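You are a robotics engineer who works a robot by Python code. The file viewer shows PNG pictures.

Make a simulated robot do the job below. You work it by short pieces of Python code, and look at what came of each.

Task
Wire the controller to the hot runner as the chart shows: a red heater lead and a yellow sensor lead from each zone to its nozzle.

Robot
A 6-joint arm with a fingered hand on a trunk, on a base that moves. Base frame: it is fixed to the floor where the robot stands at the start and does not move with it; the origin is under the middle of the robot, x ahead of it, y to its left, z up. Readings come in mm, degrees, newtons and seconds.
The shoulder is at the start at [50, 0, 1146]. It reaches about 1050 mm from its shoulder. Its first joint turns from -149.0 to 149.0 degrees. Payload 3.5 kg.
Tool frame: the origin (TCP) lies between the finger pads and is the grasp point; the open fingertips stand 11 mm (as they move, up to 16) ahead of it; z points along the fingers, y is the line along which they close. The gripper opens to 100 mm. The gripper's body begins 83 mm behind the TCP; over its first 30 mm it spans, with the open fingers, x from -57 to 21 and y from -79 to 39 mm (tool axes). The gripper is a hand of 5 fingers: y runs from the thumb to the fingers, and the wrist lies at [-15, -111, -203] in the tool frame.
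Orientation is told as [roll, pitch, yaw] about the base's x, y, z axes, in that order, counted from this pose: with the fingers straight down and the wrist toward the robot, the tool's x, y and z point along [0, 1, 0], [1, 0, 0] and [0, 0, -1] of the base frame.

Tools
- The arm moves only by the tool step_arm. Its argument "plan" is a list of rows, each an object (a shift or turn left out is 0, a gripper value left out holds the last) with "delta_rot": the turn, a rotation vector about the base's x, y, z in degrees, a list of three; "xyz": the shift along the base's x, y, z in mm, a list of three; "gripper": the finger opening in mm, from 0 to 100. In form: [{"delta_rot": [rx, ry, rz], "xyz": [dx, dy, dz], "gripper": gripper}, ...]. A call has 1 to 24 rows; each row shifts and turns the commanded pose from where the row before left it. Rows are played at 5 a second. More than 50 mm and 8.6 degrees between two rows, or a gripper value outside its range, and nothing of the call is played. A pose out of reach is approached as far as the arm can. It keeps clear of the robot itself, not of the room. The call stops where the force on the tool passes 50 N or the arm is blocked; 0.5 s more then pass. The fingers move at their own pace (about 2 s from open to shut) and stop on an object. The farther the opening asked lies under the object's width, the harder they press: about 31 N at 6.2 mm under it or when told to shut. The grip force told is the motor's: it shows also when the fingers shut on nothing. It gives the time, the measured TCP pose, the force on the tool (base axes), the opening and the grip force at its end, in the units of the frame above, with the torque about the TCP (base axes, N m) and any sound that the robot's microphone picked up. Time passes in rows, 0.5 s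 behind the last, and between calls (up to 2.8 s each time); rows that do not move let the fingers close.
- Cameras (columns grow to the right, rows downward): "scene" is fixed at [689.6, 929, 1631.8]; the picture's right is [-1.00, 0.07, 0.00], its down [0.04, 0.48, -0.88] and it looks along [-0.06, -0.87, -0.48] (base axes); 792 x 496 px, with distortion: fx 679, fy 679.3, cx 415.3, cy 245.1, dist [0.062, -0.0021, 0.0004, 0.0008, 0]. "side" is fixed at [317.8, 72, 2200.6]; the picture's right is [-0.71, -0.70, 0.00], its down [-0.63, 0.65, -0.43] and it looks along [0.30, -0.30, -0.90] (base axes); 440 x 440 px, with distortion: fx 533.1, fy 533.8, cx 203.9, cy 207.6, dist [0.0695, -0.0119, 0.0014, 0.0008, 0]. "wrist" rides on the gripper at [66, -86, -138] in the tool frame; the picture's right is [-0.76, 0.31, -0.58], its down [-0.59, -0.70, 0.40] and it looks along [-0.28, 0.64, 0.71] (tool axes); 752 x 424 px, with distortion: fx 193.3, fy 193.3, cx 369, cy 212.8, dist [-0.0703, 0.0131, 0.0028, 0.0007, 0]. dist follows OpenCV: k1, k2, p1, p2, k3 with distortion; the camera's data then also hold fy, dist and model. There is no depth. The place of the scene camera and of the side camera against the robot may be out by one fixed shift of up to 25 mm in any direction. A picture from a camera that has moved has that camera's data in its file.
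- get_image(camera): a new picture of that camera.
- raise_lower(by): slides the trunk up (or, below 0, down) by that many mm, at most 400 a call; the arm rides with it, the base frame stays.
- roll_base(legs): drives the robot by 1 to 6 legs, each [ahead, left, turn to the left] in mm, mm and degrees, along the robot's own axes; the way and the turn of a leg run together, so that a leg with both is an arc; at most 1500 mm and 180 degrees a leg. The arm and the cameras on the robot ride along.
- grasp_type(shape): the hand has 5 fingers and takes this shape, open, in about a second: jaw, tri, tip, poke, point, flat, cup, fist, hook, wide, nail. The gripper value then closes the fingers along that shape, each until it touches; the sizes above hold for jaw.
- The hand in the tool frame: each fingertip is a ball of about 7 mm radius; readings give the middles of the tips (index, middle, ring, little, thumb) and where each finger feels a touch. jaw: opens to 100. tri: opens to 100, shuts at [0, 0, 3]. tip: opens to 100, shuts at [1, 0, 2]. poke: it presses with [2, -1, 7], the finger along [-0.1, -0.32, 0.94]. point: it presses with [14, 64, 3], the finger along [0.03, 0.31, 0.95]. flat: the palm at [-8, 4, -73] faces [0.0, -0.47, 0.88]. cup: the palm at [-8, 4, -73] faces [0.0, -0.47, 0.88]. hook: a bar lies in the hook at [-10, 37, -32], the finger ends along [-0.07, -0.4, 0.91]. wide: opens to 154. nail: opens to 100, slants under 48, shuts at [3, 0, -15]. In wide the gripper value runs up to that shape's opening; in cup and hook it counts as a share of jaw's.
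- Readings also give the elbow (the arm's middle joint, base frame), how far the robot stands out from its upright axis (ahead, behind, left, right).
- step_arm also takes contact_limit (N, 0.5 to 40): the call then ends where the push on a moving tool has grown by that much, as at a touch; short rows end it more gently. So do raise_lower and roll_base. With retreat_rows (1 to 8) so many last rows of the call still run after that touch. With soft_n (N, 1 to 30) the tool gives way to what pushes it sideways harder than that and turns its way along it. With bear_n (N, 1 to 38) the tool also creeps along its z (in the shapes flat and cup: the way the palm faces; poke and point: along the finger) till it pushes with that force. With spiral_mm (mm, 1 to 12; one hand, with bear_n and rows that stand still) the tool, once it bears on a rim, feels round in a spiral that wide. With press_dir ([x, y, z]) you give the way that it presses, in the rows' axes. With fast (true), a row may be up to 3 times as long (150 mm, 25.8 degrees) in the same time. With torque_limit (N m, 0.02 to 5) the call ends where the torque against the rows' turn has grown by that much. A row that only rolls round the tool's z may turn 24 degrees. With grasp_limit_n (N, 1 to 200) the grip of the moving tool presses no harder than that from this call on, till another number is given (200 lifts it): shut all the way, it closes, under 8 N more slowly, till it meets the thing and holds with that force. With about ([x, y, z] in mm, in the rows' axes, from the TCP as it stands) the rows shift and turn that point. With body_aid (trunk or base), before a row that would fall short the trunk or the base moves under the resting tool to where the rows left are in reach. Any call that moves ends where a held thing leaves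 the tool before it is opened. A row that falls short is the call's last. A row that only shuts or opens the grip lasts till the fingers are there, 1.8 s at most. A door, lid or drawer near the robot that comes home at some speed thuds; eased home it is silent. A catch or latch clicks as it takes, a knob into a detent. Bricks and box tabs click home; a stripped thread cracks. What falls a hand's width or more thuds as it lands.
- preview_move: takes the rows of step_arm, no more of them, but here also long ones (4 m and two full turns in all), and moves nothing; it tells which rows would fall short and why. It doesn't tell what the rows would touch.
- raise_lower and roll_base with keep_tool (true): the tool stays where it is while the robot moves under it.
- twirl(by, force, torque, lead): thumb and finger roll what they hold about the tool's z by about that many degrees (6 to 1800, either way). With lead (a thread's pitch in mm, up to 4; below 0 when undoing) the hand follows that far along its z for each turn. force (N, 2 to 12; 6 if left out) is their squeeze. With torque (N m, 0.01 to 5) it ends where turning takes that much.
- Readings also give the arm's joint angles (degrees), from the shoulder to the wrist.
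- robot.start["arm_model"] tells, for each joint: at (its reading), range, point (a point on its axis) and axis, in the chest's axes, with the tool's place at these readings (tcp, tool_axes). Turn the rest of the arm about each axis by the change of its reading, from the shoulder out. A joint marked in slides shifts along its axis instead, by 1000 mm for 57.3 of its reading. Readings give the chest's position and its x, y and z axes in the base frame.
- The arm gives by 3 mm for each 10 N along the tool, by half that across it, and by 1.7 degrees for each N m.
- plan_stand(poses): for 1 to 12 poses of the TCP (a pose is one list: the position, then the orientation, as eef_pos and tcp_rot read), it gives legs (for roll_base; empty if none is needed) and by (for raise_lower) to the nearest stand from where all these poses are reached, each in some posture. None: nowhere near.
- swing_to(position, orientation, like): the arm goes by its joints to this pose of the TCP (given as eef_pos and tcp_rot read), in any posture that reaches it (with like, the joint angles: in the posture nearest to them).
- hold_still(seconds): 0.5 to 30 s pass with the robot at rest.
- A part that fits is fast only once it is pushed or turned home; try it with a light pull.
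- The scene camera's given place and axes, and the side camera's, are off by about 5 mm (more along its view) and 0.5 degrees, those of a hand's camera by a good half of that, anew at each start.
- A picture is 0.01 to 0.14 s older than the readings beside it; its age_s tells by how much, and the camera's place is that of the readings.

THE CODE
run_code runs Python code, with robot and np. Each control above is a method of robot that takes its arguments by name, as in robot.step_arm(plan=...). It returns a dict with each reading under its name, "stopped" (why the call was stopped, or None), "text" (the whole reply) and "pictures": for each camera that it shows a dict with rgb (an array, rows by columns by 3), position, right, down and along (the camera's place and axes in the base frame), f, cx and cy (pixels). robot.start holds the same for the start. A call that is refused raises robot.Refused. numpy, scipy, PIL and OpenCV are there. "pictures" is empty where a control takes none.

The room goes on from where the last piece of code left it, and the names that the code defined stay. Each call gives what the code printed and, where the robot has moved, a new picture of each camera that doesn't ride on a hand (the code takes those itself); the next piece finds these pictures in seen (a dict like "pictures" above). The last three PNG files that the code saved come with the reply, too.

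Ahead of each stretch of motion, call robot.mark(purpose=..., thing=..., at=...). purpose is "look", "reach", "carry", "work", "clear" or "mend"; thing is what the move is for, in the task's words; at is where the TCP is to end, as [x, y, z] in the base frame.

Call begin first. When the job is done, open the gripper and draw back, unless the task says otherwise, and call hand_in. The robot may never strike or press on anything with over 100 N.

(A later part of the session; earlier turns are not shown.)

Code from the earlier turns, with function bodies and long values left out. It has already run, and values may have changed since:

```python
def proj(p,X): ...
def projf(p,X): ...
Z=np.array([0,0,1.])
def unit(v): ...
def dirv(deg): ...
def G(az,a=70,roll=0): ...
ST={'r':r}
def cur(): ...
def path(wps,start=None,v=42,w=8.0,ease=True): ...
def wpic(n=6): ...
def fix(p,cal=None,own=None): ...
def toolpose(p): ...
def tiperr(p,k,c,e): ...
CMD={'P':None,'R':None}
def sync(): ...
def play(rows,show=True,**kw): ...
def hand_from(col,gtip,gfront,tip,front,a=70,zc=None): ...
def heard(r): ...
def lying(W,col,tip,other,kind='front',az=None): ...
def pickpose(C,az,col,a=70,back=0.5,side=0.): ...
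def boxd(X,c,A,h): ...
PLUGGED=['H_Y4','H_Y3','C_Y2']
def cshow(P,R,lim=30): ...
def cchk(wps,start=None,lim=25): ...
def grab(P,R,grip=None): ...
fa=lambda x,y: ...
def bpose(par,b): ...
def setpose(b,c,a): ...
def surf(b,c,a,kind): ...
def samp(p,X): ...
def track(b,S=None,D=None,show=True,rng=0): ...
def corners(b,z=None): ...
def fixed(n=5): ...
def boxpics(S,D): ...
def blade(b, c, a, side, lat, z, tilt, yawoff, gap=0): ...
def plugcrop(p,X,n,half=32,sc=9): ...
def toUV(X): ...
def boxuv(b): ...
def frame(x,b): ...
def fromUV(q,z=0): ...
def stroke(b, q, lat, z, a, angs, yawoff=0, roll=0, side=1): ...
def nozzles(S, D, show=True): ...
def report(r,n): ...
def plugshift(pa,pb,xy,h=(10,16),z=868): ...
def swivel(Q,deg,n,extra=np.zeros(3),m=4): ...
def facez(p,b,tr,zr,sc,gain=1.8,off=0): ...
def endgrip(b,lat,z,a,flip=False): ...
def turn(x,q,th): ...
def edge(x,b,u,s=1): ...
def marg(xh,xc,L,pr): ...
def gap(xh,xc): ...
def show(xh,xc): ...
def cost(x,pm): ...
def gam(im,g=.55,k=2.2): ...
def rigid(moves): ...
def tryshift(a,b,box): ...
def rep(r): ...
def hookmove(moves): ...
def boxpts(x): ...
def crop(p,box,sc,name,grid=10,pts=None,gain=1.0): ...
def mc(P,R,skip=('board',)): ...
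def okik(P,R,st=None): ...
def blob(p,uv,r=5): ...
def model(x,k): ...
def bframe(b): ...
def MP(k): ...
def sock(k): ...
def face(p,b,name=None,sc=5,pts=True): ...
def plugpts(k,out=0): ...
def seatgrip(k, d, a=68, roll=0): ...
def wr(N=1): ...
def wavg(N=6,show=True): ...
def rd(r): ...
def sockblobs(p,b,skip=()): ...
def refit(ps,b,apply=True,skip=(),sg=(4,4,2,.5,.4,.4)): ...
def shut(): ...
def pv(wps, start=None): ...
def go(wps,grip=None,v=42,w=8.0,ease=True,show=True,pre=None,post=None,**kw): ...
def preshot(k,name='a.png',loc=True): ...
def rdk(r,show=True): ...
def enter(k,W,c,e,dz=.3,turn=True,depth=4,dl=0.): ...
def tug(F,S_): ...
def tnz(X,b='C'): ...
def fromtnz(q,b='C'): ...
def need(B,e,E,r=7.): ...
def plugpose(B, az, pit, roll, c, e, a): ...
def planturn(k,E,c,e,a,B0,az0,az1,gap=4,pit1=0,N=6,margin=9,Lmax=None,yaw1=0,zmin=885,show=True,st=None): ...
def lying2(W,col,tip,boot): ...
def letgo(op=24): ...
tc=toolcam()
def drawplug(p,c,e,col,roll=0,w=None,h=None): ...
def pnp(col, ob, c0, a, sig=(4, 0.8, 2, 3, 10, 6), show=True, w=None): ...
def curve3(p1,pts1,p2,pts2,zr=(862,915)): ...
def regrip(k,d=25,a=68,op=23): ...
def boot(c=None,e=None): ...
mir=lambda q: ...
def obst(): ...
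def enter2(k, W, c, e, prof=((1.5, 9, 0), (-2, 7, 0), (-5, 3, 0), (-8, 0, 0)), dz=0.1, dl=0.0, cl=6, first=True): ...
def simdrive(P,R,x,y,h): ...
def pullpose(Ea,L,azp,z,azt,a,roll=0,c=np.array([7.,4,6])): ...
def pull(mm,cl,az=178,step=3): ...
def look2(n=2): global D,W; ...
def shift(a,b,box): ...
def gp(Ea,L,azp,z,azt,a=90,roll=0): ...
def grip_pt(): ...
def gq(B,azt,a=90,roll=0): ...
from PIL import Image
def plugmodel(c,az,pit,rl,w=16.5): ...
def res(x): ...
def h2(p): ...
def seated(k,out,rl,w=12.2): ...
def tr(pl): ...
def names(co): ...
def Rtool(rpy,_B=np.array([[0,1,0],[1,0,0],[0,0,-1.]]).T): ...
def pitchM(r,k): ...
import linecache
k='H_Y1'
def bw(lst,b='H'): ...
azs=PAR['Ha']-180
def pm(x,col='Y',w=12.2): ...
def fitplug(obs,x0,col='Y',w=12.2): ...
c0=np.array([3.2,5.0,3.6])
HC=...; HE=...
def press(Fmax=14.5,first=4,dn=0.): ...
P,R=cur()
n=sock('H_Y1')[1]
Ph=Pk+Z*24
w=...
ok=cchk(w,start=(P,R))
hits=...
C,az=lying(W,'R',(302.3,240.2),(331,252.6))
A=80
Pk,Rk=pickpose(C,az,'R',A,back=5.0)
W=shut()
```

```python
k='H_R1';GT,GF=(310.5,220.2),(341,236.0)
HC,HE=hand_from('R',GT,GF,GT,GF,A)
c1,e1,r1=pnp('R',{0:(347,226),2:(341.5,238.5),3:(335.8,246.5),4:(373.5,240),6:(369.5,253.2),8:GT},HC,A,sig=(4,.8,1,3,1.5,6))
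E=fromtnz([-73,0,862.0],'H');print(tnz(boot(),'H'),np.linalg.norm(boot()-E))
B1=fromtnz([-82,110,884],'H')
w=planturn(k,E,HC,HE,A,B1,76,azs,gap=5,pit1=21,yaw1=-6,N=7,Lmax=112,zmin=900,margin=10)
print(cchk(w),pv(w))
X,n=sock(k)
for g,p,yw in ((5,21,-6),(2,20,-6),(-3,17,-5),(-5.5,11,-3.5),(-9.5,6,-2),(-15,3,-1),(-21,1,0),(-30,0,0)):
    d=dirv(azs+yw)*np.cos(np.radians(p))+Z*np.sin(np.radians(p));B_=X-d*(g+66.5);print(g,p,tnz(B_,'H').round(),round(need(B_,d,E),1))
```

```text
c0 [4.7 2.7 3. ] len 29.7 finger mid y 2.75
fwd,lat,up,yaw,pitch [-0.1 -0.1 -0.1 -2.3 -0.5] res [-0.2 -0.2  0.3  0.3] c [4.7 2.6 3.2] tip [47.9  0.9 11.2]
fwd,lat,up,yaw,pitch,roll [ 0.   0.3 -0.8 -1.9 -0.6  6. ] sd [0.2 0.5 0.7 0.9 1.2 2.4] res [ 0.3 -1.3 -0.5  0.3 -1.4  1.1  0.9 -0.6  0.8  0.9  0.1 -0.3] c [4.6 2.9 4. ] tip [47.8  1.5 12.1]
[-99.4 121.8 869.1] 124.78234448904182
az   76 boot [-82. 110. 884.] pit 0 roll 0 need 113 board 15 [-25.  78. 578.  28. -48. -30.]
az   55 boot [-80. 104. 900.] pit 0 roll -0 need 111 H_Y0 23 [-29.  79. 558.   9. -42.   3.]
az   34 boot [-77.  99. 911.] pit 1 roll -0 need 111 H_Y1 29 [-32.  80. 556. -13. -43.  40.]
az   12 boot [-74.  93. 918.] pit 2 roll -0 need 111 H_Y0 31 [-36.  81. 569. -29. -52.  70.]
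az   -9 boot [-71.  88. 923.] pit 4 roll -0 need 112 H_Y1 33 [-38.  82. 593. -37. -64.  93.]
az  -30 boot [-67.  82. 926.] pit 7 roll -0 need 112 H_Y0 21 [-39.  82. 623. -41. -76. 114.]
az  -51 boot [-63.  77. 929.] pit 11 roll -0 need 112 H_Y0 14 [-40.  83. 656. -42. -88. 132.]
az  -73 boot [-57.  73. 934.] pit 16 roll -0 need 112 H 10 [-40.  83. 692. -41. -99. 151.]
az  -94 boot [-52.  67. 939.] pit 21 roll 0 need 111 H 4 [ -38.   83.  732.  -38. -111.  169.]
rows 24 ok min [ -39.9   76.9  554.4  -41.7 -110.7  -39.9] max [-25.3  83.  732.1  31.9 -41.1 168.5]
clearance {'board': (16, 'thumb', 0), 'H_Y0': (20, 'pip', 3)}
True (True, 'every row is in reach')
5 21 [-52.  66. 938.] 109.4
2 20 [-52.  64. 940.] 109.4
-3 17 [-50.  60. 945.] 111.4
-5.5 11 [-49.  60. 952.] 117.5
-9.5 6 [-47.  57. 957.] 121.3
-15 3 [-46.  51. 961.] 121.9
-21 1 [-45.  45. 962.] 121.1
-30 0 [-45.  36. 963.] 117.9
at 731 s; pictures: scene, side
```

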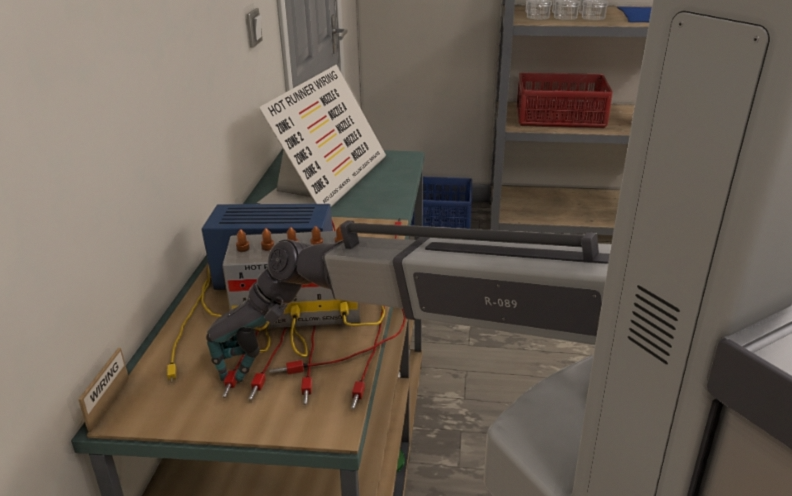

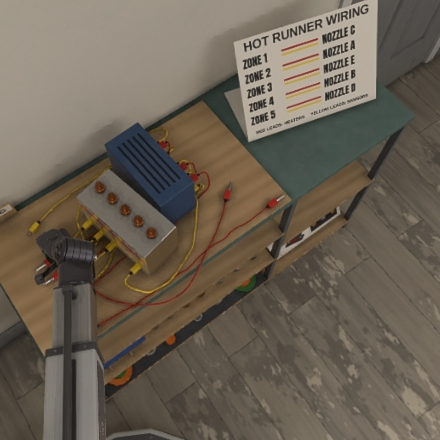

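```python
robot.mark(purpose='carry',thing='red heater plug of zone 4 to nozzle B',at=w[-1][0].tolist())
r=go(w,v=14,w=8.45,contact_limit=6)
print(r.get('mean force'),r['moment'])
W=preshot(k)
crop(W,(298,205,378,260),14,'b.png',gain=1.7,pts=np.vstack([projf(tc,drawplug(None,HC,HE,'R'))[8:10],proj(fix(W),sock(k)[0])]))
tiperr(W,k,HC,HE)
Image.fromarray(np.clip(W['rgb']*1.5,0,255).astype('uint8')).resize((1504,848),Image.LANCZOS).save('c.png')
```

```text
t 737.0 pos [882.3, -91.9, 948.0] rpy [31.9, 1.0, 173.8] F [-0.3, 0.1, -0.7] w 15.2 31.1 q [-38.2, 83.1, 0.0, 14.4, -38.1, -110.5, 169.0]  
    touch: [[0.9, 9.9, 3.3], -, -, -, [0.8, -5.4, 2.4]] | joints allow a turn about the tool's z of: [0.0, -330.0] | stops so far: 1, the hardest at 51 N
None [-0.03, -0.01, 0.03]
own [0.15, 0.4, -0.04, 0.12, -0.01, 0.05] corr 0.84
[[0.9, 14.3, 3.1], [-8.3, -15.5, -49.1], [-22.6, -19.5, -54.4], [-32.6, -17.7, -63.3], [0.6, -10.3, 1.6]]
H_R1 tip: right -1.60 up 0.99 gap 4.55 | axis right 5.8 up 20.8 deg
at 738 s; pictures: scene, side, a.png, b.png, c.png
```

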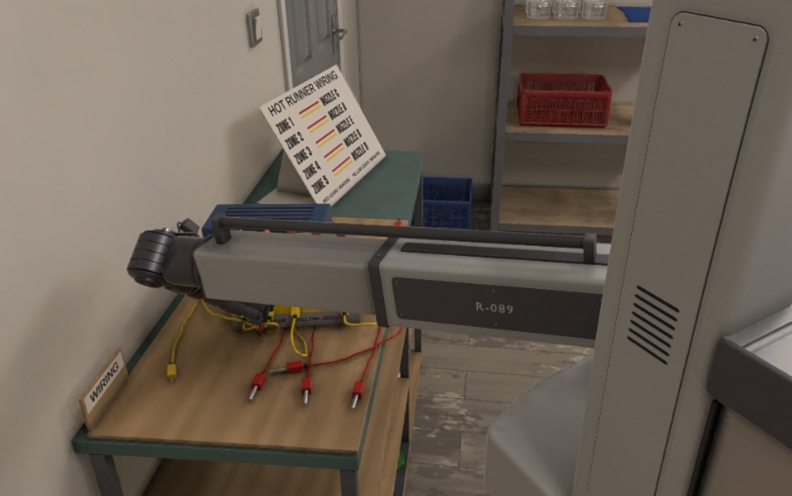

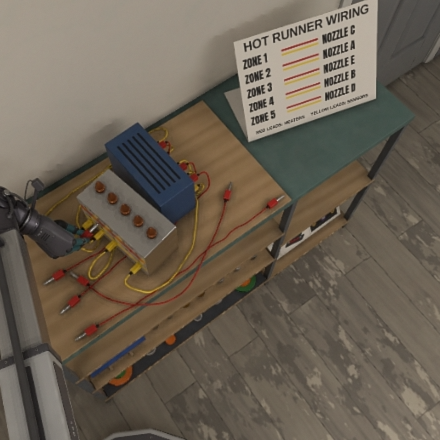

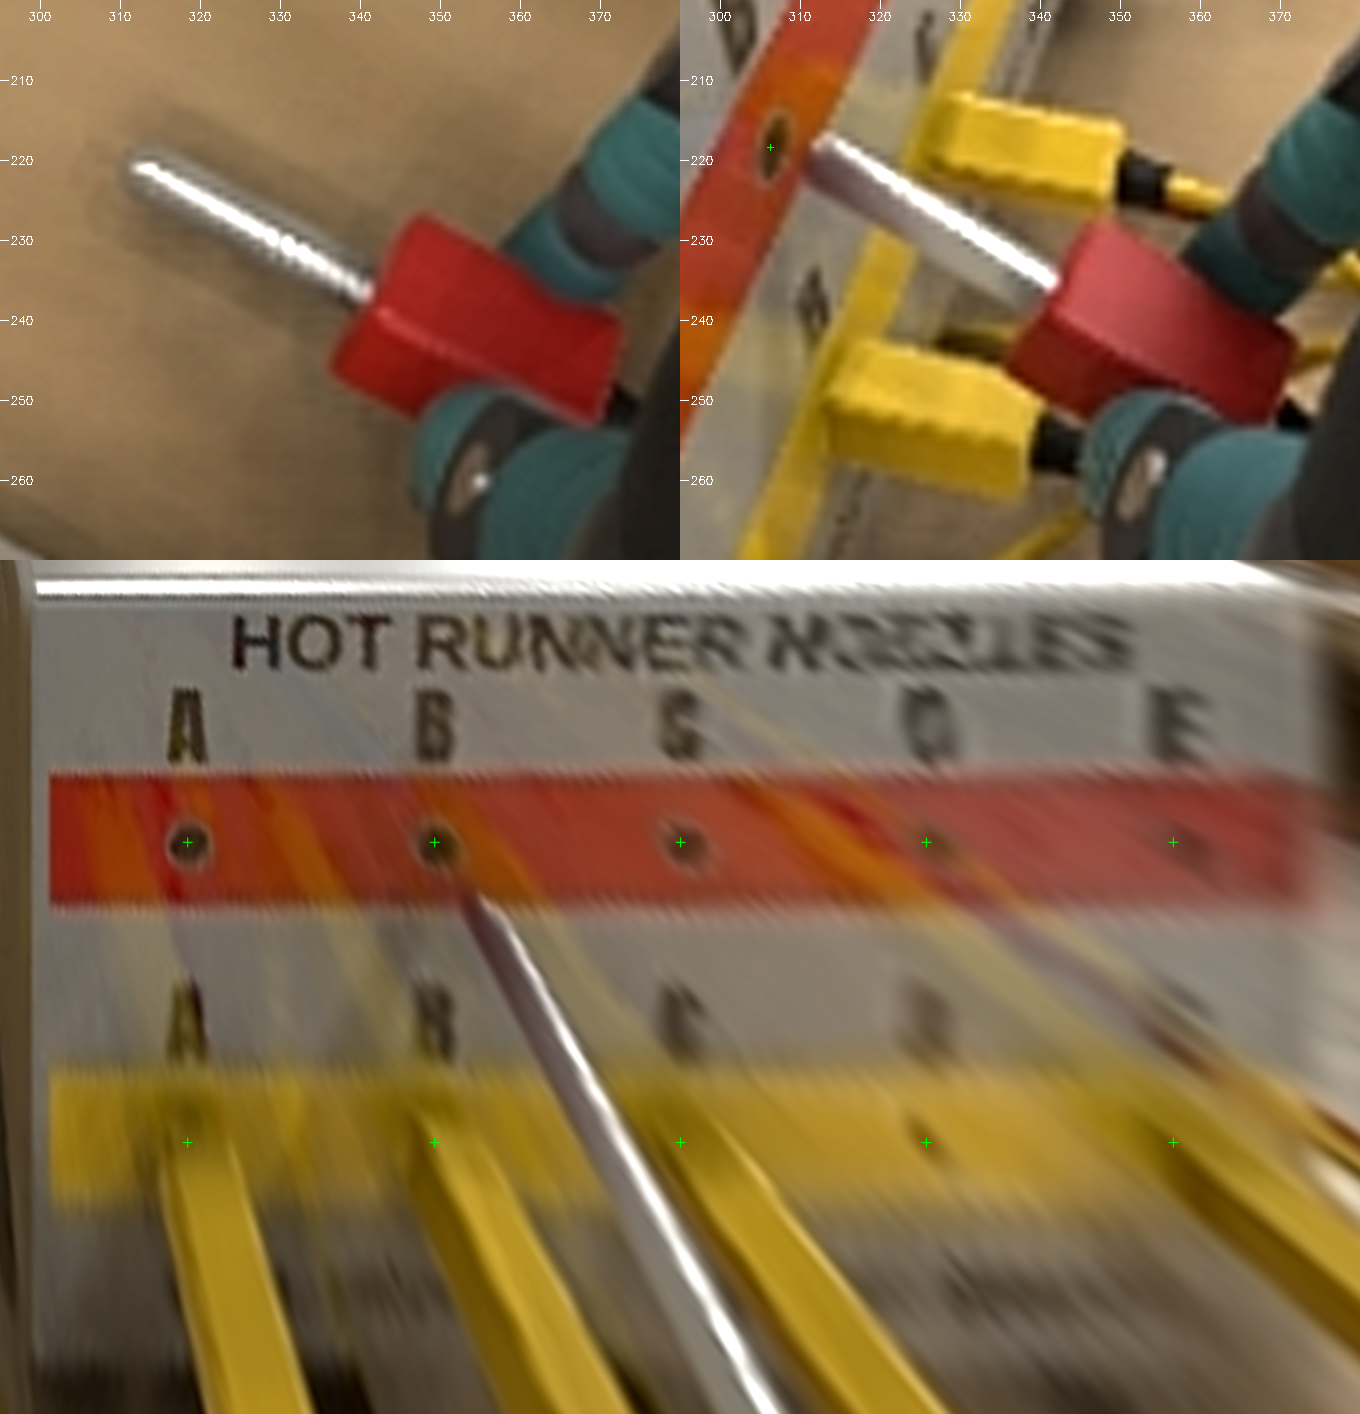

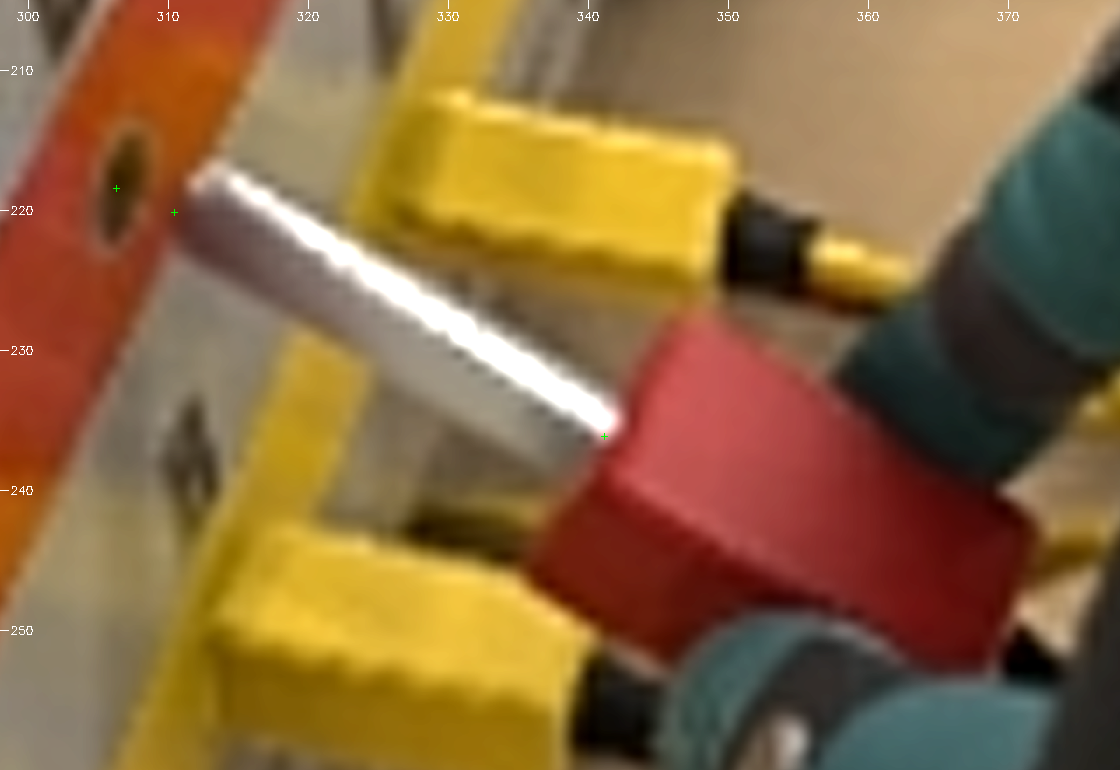

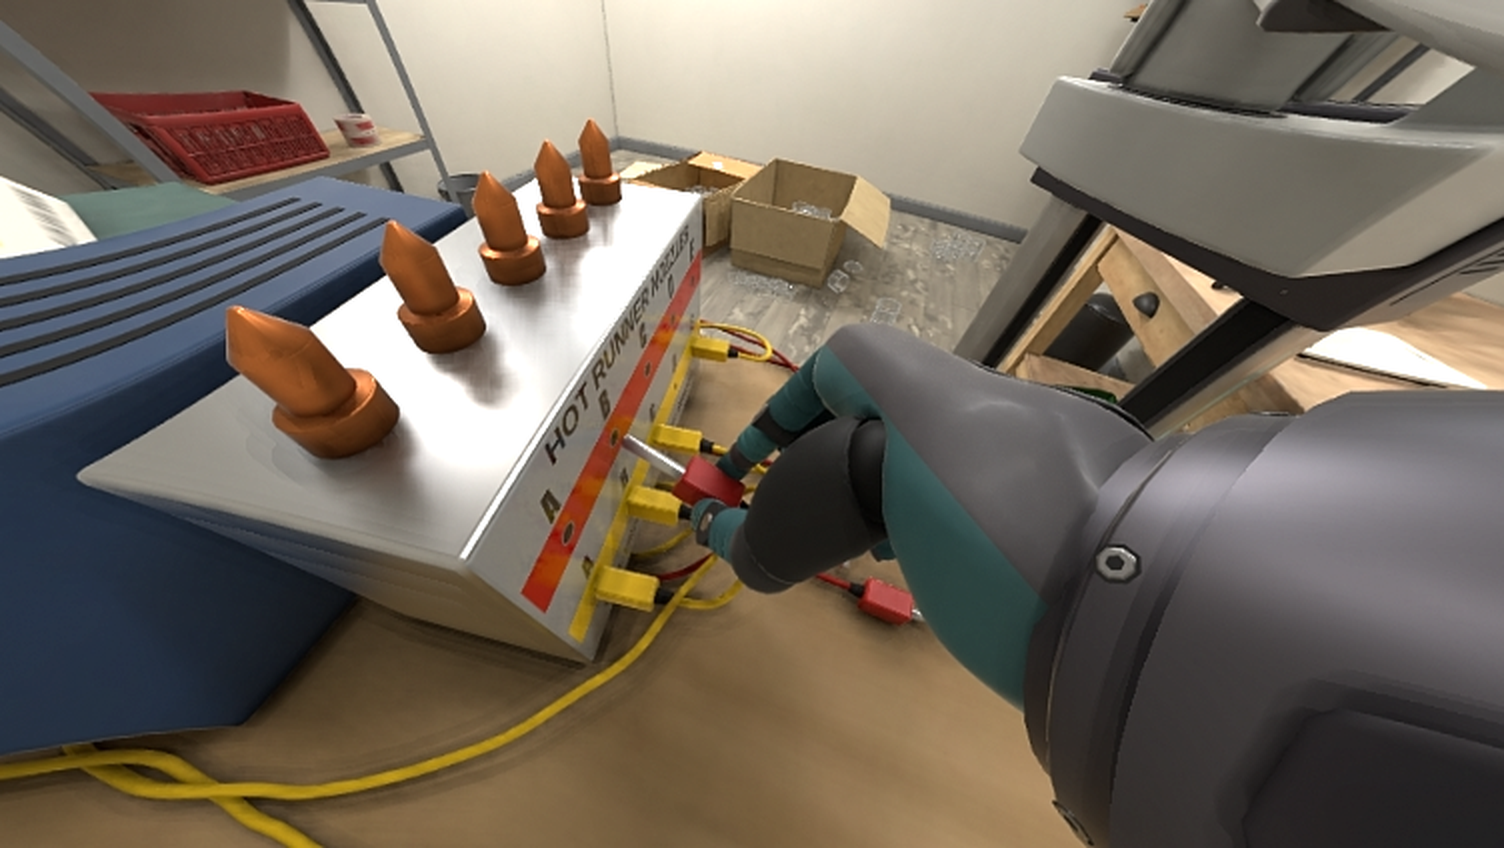

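```python
HC,HE,r1=pnp('R',{0:(347,226.8),2:(341.3,239),3:(335.3,246),4:(372.3,242.5),8:(310.6,219.8)},HC+np.array([0,-.5,0.3]),A-.5,sig=(4,.6,.8,3,1.2,6))
ok=enter2(k,W,HC,HE,prof=((2,20,-6),(-3,17,-5),(-5.5,11,-3.5)),dz=0,cl=5);print(ok,ST['r']['force'])
W2=wpic(4);crop(W2,(298,205,378,260),14,'a.png',grid=5,gain=1.7)
```

```text
fwd,lat,up,yaw,pitch,roll [-0.  -0.2 -0.9  0.1  0.5  4.7] sd [0.2 0.4 0.6 0.8 1.  2.7] res [ 0.4 -1.3 -1.1  0.7 -1.7  2.3  2.1 -1.6  0.5 -0.5] c [4.5 1.9 4.3] tip [47.8  1.9 12. ]
H_R1 tip: right -0.51 up 0.28 gap 4.36 | axis right 8.1 up 21.2 deg
depth 5.5 axial 0.5 side -0.8 up -2.0 yaw@pin -0.042 tips [1.5, 13.3, 3.6] [1.5, -11.4, 1.2] [] 
True [0.8, 0.5, -2.0]
at 739 s; pictures: scene, side, a.png
```

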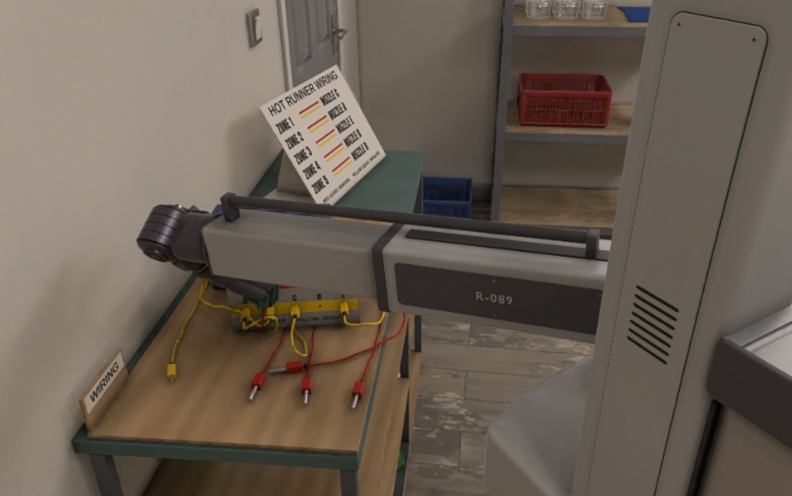

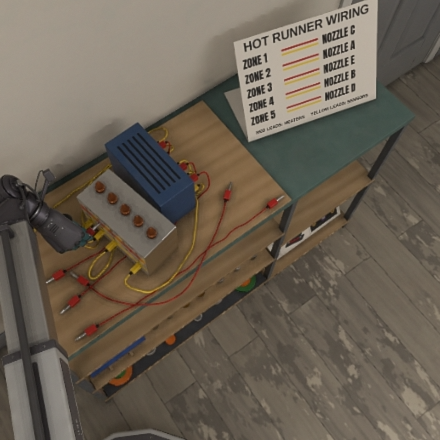

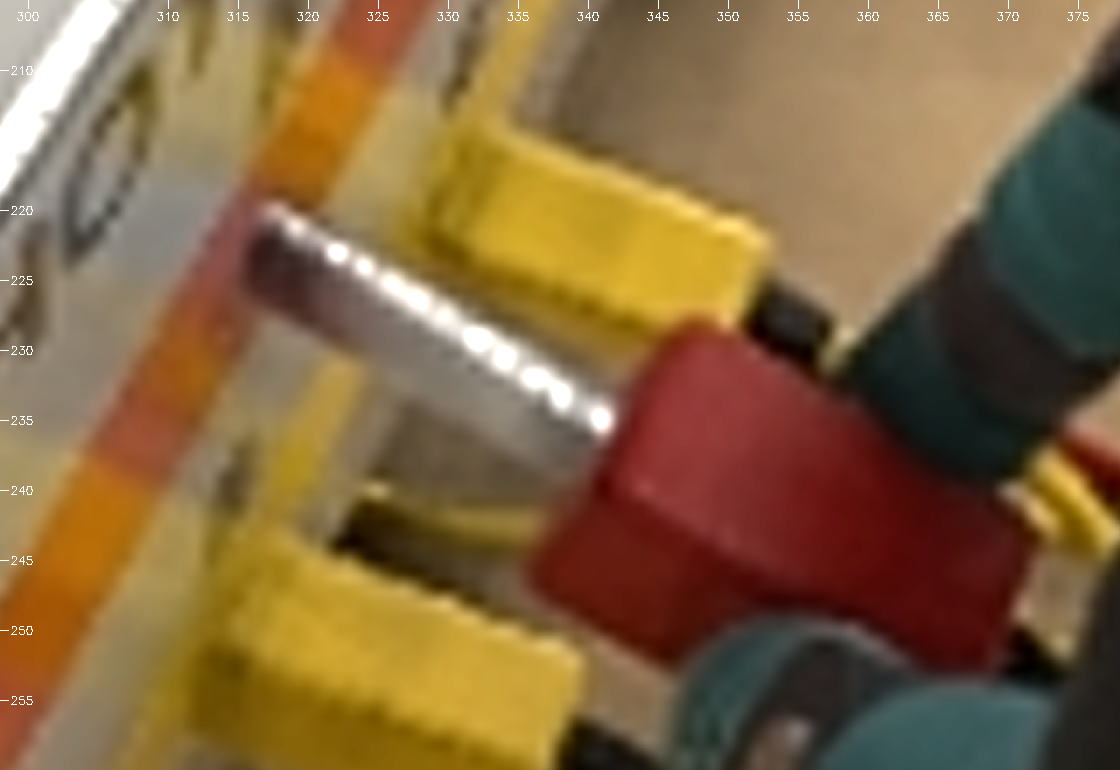

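```python
W2['own']=W['own'].copy()
ok=enter2(k,W2,HC,HE,prof=((-9.5,6.5,-2),(-15,3.5,-1),(-21,1.5,0)),dz=0,cl=9);print(ok,ST['r']['force'],ST['r']['moment'],pitchM(ST['r'],k))
W3=wpic(4);crop(W3,(298,205,378,260),14,'a.png',grid=5,gain=1.7)
```

```text
H_R1 tip: right 2.05 up -0.05 gap -4.82 | axis right 3.4 up 10.9 deg
depth 8.1 axial 2.4 side 0.7 up -3.2 yaw@pin -0.011 tips [0.7, 14.8, 2.9] [0.0, -9.5, 1.5] [] STOP
False [-0.8, 2.4, -3.2] [0.03, 0.0, -0.03] (np.float64(0.105), np.float64(0.007))
at 741 s; pictures: scene, side, a.png
```

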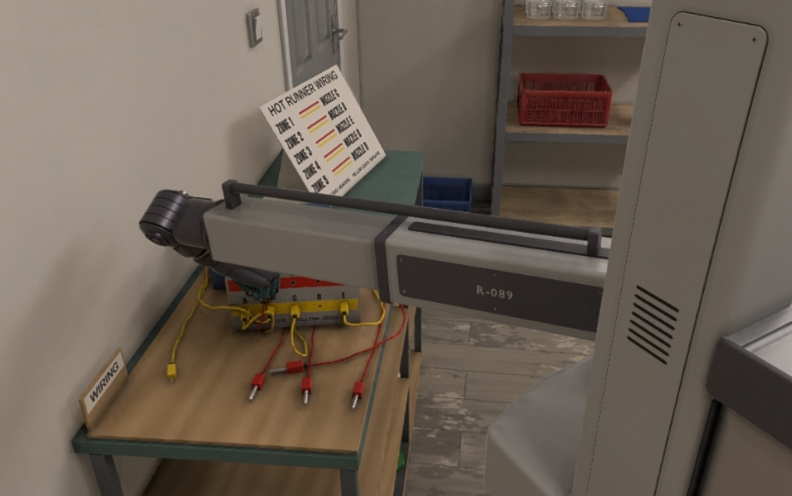

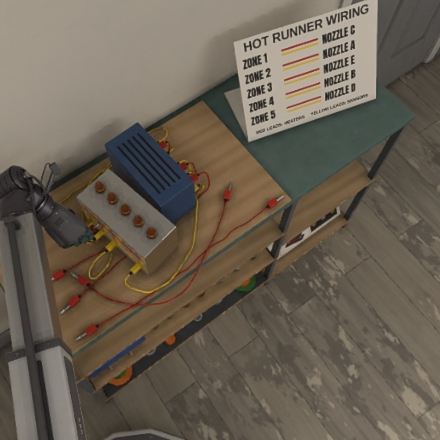

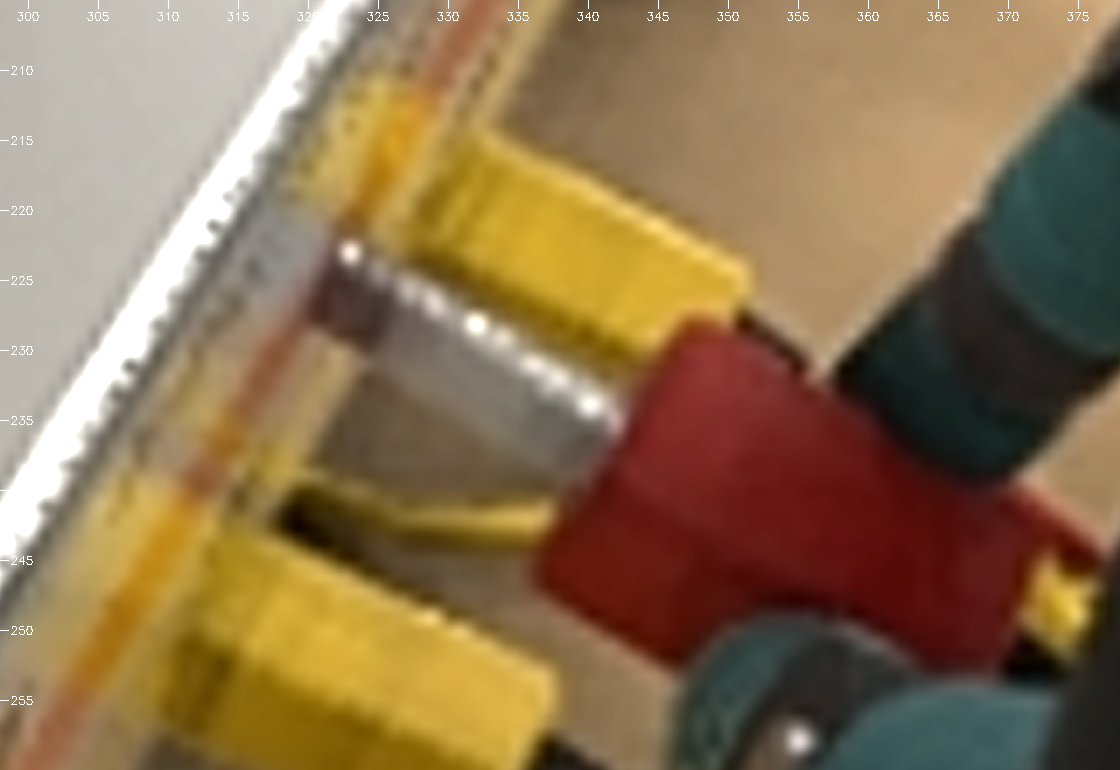

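```python
W3['own']=W['own'].copy();tiperr(W3,k,HC,HE)
c3,e3,r3=pnp('R',{0:(347,227.2),2:(341.3,239.3),3:(335.8,246),4:(372,242.5)},HC,A-.5,sig=(4,.6,.8,3,1.2,6))
P,R=toolpose(W3);X,n=sock(k);print('socket px',proj(fix(W3),X),'axis pts',projf(tc,np.array([HC+HE*s for s in (14,30,34,36)])))
print(np.round(ST['r']['tcp_rot'],1),tnz(cur()[0],'H'),ST['r']['text'][-300:])
S,D=fixed(4);crop(S,(215,265,330,370),9,'b.png',gain=1.6);crop(D,(50,200,130,290),11,'a.png',gain=1.4)
```

```text
H_R1 tip: right 1.19 up 0.52 gap -9.80 | axis right 1.5 up 4.2 deg
fwd,lat,up,yaw,pitch,roll [-0.2  0.2 -0.7  1.7  0.6  3.5] sd [0.3 0.4 0.7 1.3 1.1 2.8] res [ 1.1 -1.7 -1.2  0.3 -2.3  1.8  2.7 -0.5] c [4.1 2.1 4.9] tip [47.4  3.4 12.5]
socket px [[320.3 226. ]] axis pts [[340.7 236.8]
 [324.9 227.7]
 [320.9 225.4]
 [318.9 224.3]]
[  14.2   -1.  -179.3] [-48.1  41.8 963.6] on: [314.5, 349.3, 1203.5]
chest axes: [[0.4713, -0.882, 0.0006], [0.882, 0.4713, -0.0017], [0.0012, 0.0013, 1.0]]
stops so far: 1, the hardest at 51 N
stopped in row 5: the force on the tool changed by as much as was asked; the commanded pose now lies on the row's line, as far along as the tool got
at 741 s; pictures: b.png, a.png
```

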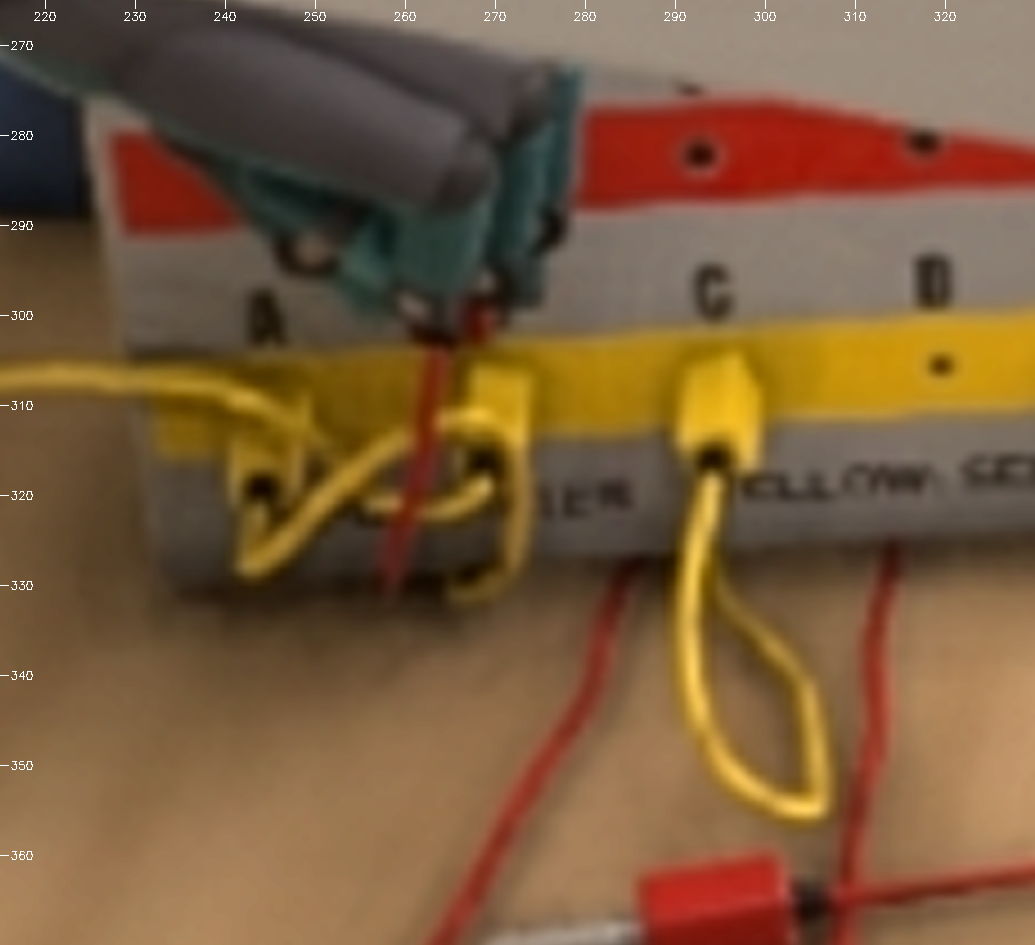

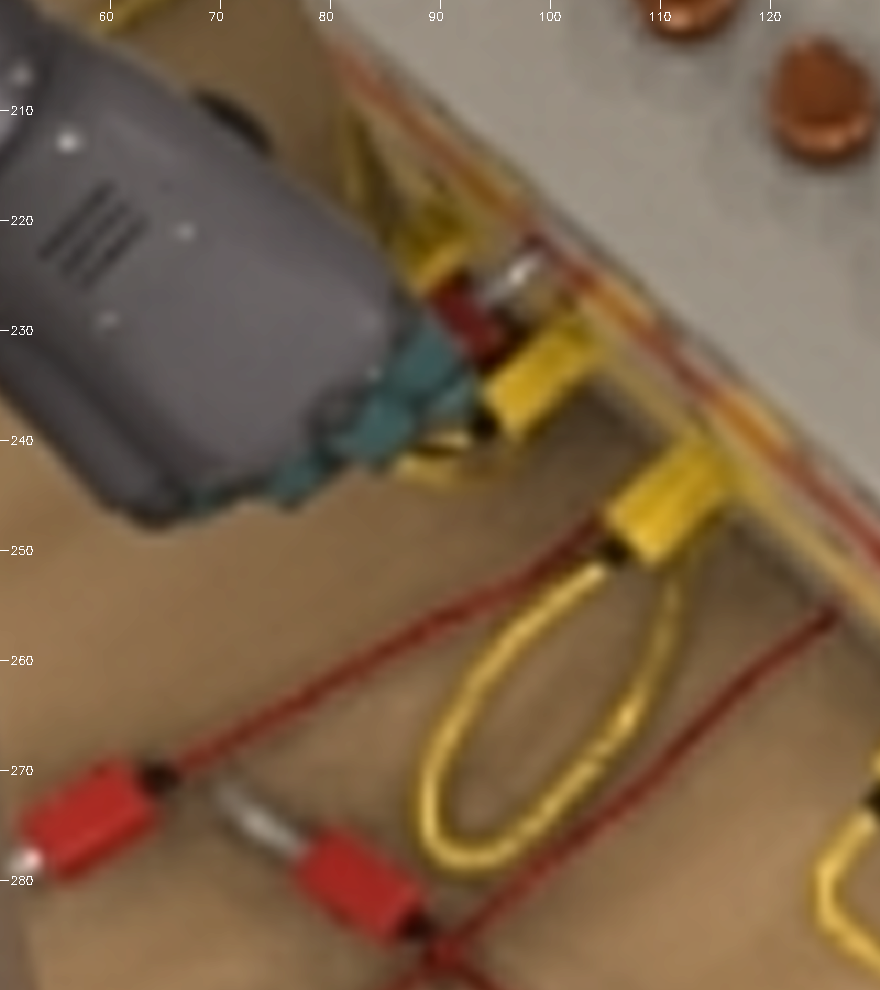

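```python
HC=(HC+c3)/2;HE=unit(HE+e3)
ok=enter2(k,W3,HC,HE,prof=((-10.3,0.5,0),(-16,0,0),(-22,0,0)),dz=0.2,dl=0.6,cl=11);print(ok,ST['r']['force'],ST['r']['moment'],pitchM(ST['r'],k))
W3=wpic(4);W3['own']=W['own'].copy();tiperr(W3,k,HC,HE);crop(W3,(298,205,378,260),14,'a.png',grid=5,gain=1.7)
```

```text
H_R1 tip: right 1.91 up 0.23 gap -9.68 | axis right 2.3 up 4.2 deg
depth 21.4 axial 10.0 side 1.7 up -3.2 yaw@pin -0.043 tips [0.7, 14.8, 2.9] [0.0, -9.5, 1.5] [] 
False [-2.1, 9.9, -3.2] [0.01, 0.0, -0.09] (np.float64(0.119), np.float64(-0.031))
H_R1 tip: right 0.73 up -1.85 gap -19.52 | axis right -0.4 up -0.9 deg
at 742 s; pictures: scene, side, a.png
```

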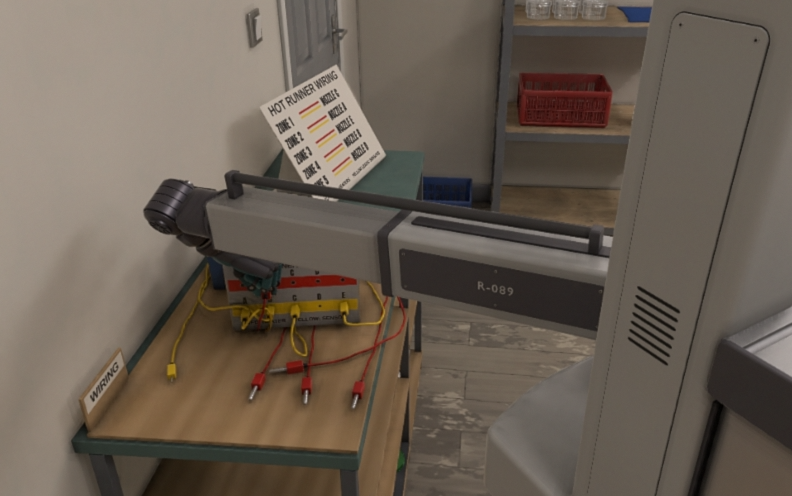

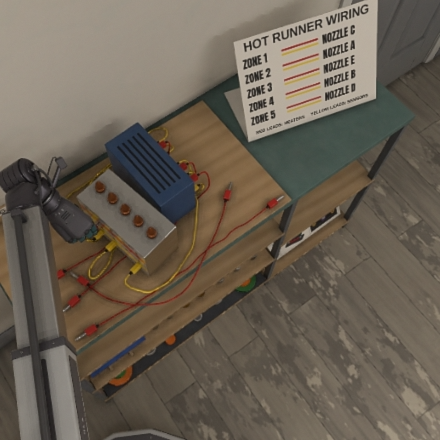

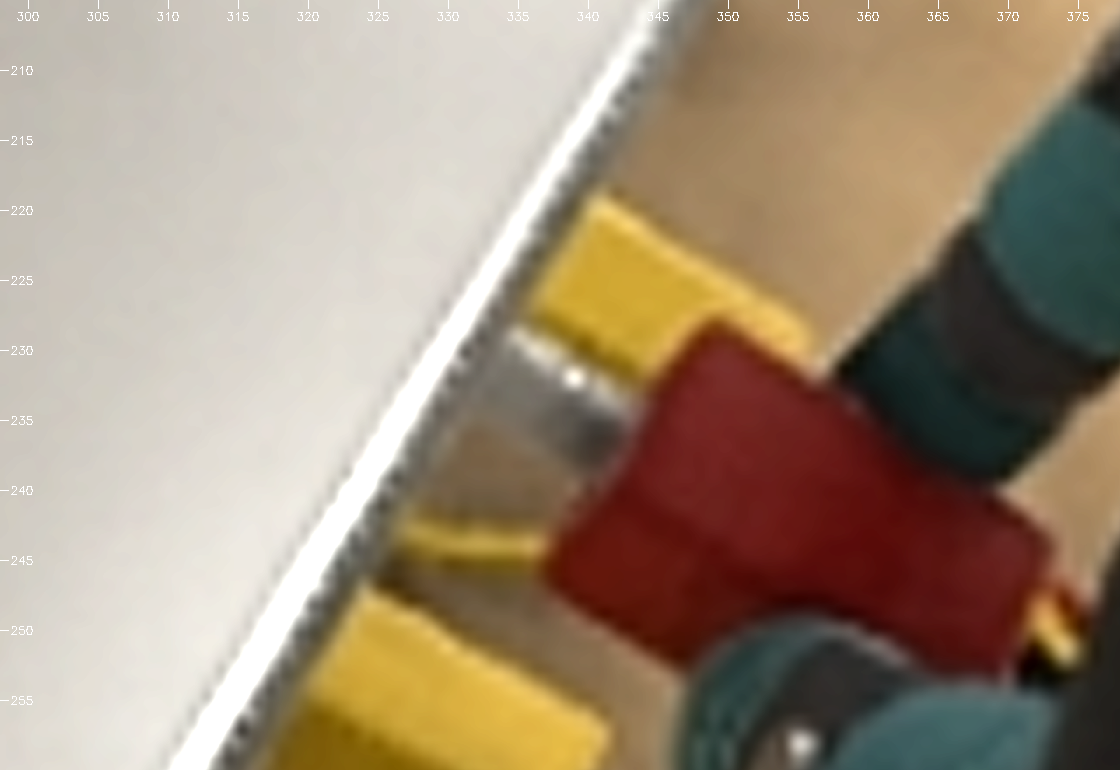

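```python
I=ST['ins'];n=I['n']
r=play([{'xyz':[0,0,-0.9]},{'xyz':(-n*.8-Z*.8).tolist()},{}],show=False);F,S_,My,dep=rdk(r);print(pitchM(r,k),tnz(cur()[0],'H'),tnz(CMD['P'],'H'))
```

```text
depth 21.6 axial 10.2 side 2.3 up -0.4 yaw@pin -0.007 tips [0.7, 14.8, 2.9] [0.0, -9.5, 1.5] [] 
(np.float64(0.03), np.float64(0.007)) [-46.   29.9 966.1] [-47.4  28.6 965.5]
at 743 s; pictures: scene, side
```

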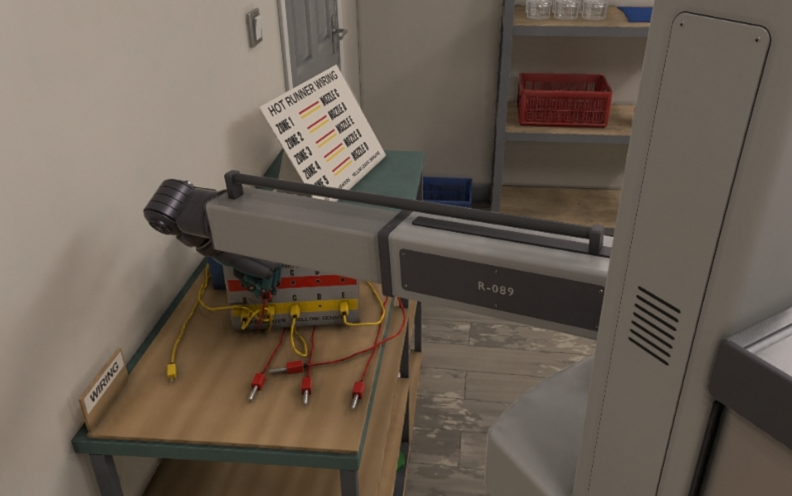

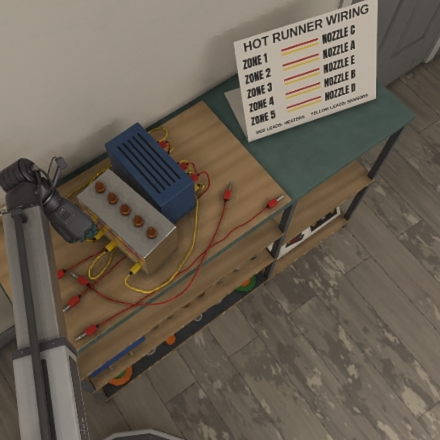

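```python
r=play([{'xyz':[0,0,1.7]},{'xyz':[0,0,1.4]},{'xyz':(-n*.6+Z*1.2).tolist()},{}],show=False);F,S_,My,dep=rdk(r);print(pitchM(r,k),tnz(cur()[0],'H'),tnz(CMD['P'],'H'))
W3=wpic(4);W3['own']=W['own'].copy();tiperr(W3,k,HC,HE);crop(W3,(298,205,378,260),14,'a.png',grid=5,gain=1.7)
```

```text
depth 23.6 axial 10.0 side 3.2 up -6.3 yaw@pin -0.073 tips [0.7, 14.8, 2.9] [0.0, -9.5, 1.5] [] 
(np.float64(0.173), np.float64(-0.051)) [-47.1  27.8 968.1] [-47.4  28.  969.8]
H_R1 tip: right -0.04 up 0.31 gap -21.42 | axis right -0.4 up -1.0 deg
at 744 s; pictures: scene, side, a.png
```

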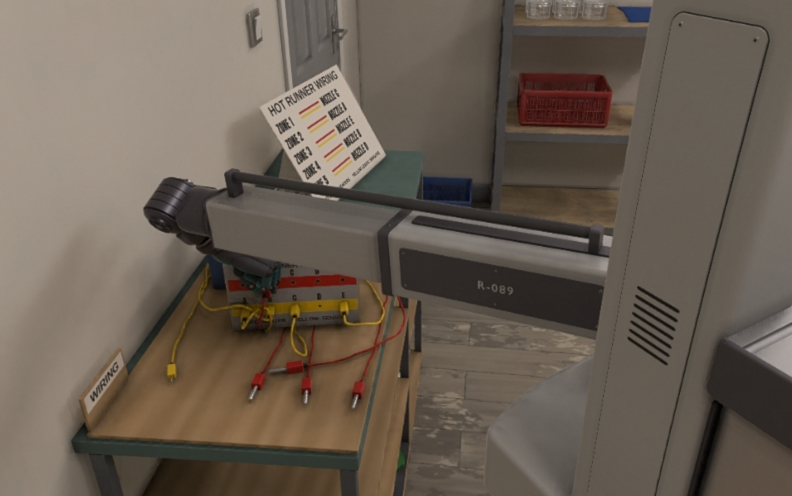

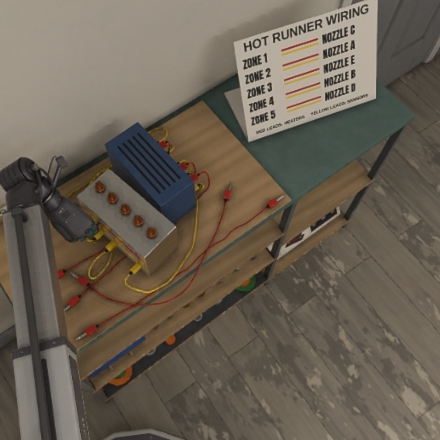

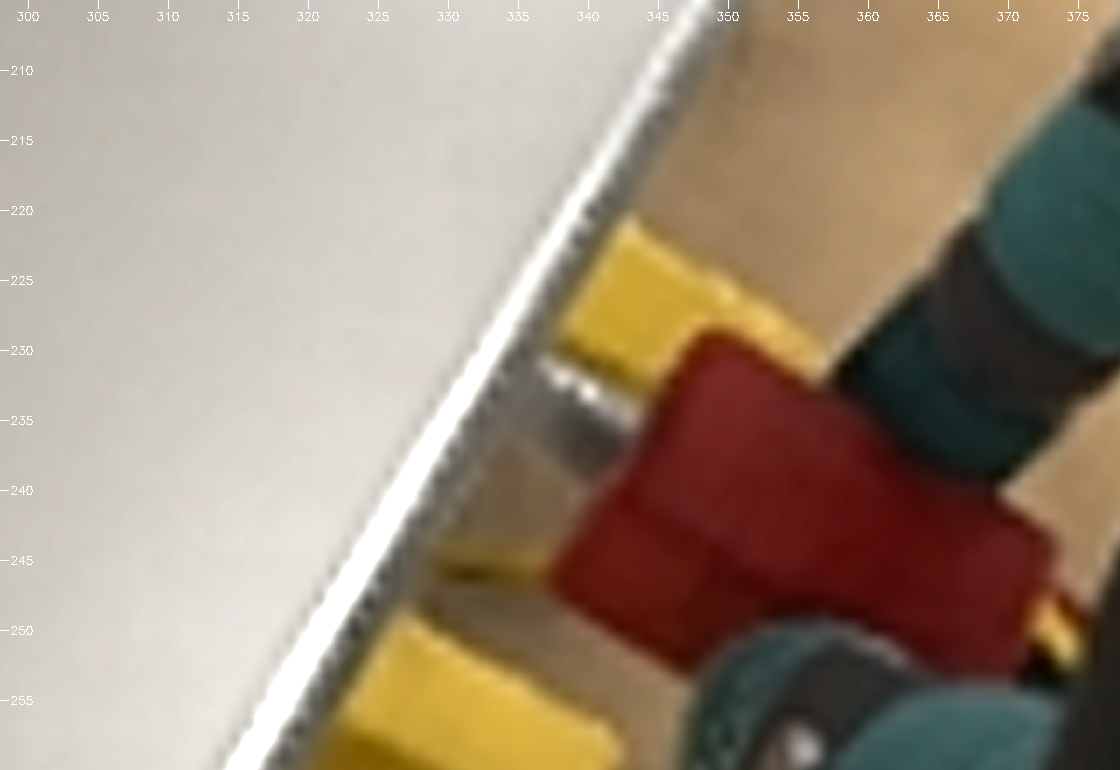

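```python
y=I['y']
for i in range(5):
    r=play([{'xyz':(-n*2.6-y*(1.0 if i<2 else .5)-Z*(.5 if i<2 else 0)).tolist()}],show=False);F,S_,My,dep=rdk(r);print('   ',pitchM(r,k))
    if heard(r) or F>14.5: break
W3=wpic(4);W3['own']=W['own'].copy();tiperr(W3,k,HC,HE);crop(W3,(298,205,378,260),14,'a.png',grid=5,gain=1.7)
```

```text
depth 24.2 axial 10.4 side 2.5 up -4.2 yaw@pin -0.092 tips [0.7, 14.8, 2.9] [-1.4, -10.2, 2.0] [] 
    (np.float64(0.11), np.float64(-0.072))
depth 26.0 axial 12.4 side 5.8 up -3.9 yaw@pin -0.002 tips [0.7, 14.8, 2.9] [-1.4, -10.2, 2.0] [] 
    (np.float64(0.116), np.float64(0.016))
depth 29.5 axial 12.8 side 5.7 up -3.1 yaw@pin 0.035 tips [1.2, 15.0, 3.0] [-1.4, -10.2, 2.0] [] 
    (np.float64(0.09), np.float64(0.041))
depth 32.0 axial 12.1 side 6.9 up -5.0 yaw@pin -0.005 tips [1.2, 15.0, 3.0] [-1.4, -10.2, 2.0] ['heard: snap'] 
    (np.float64(0.122), np.float64(-0.03))
H_R1 tip: right -1.28 up 0.31 gap -31.51 | axis right -0.3 up -1.0 deg
at 747 s; pictures: scene, side, a.png
```

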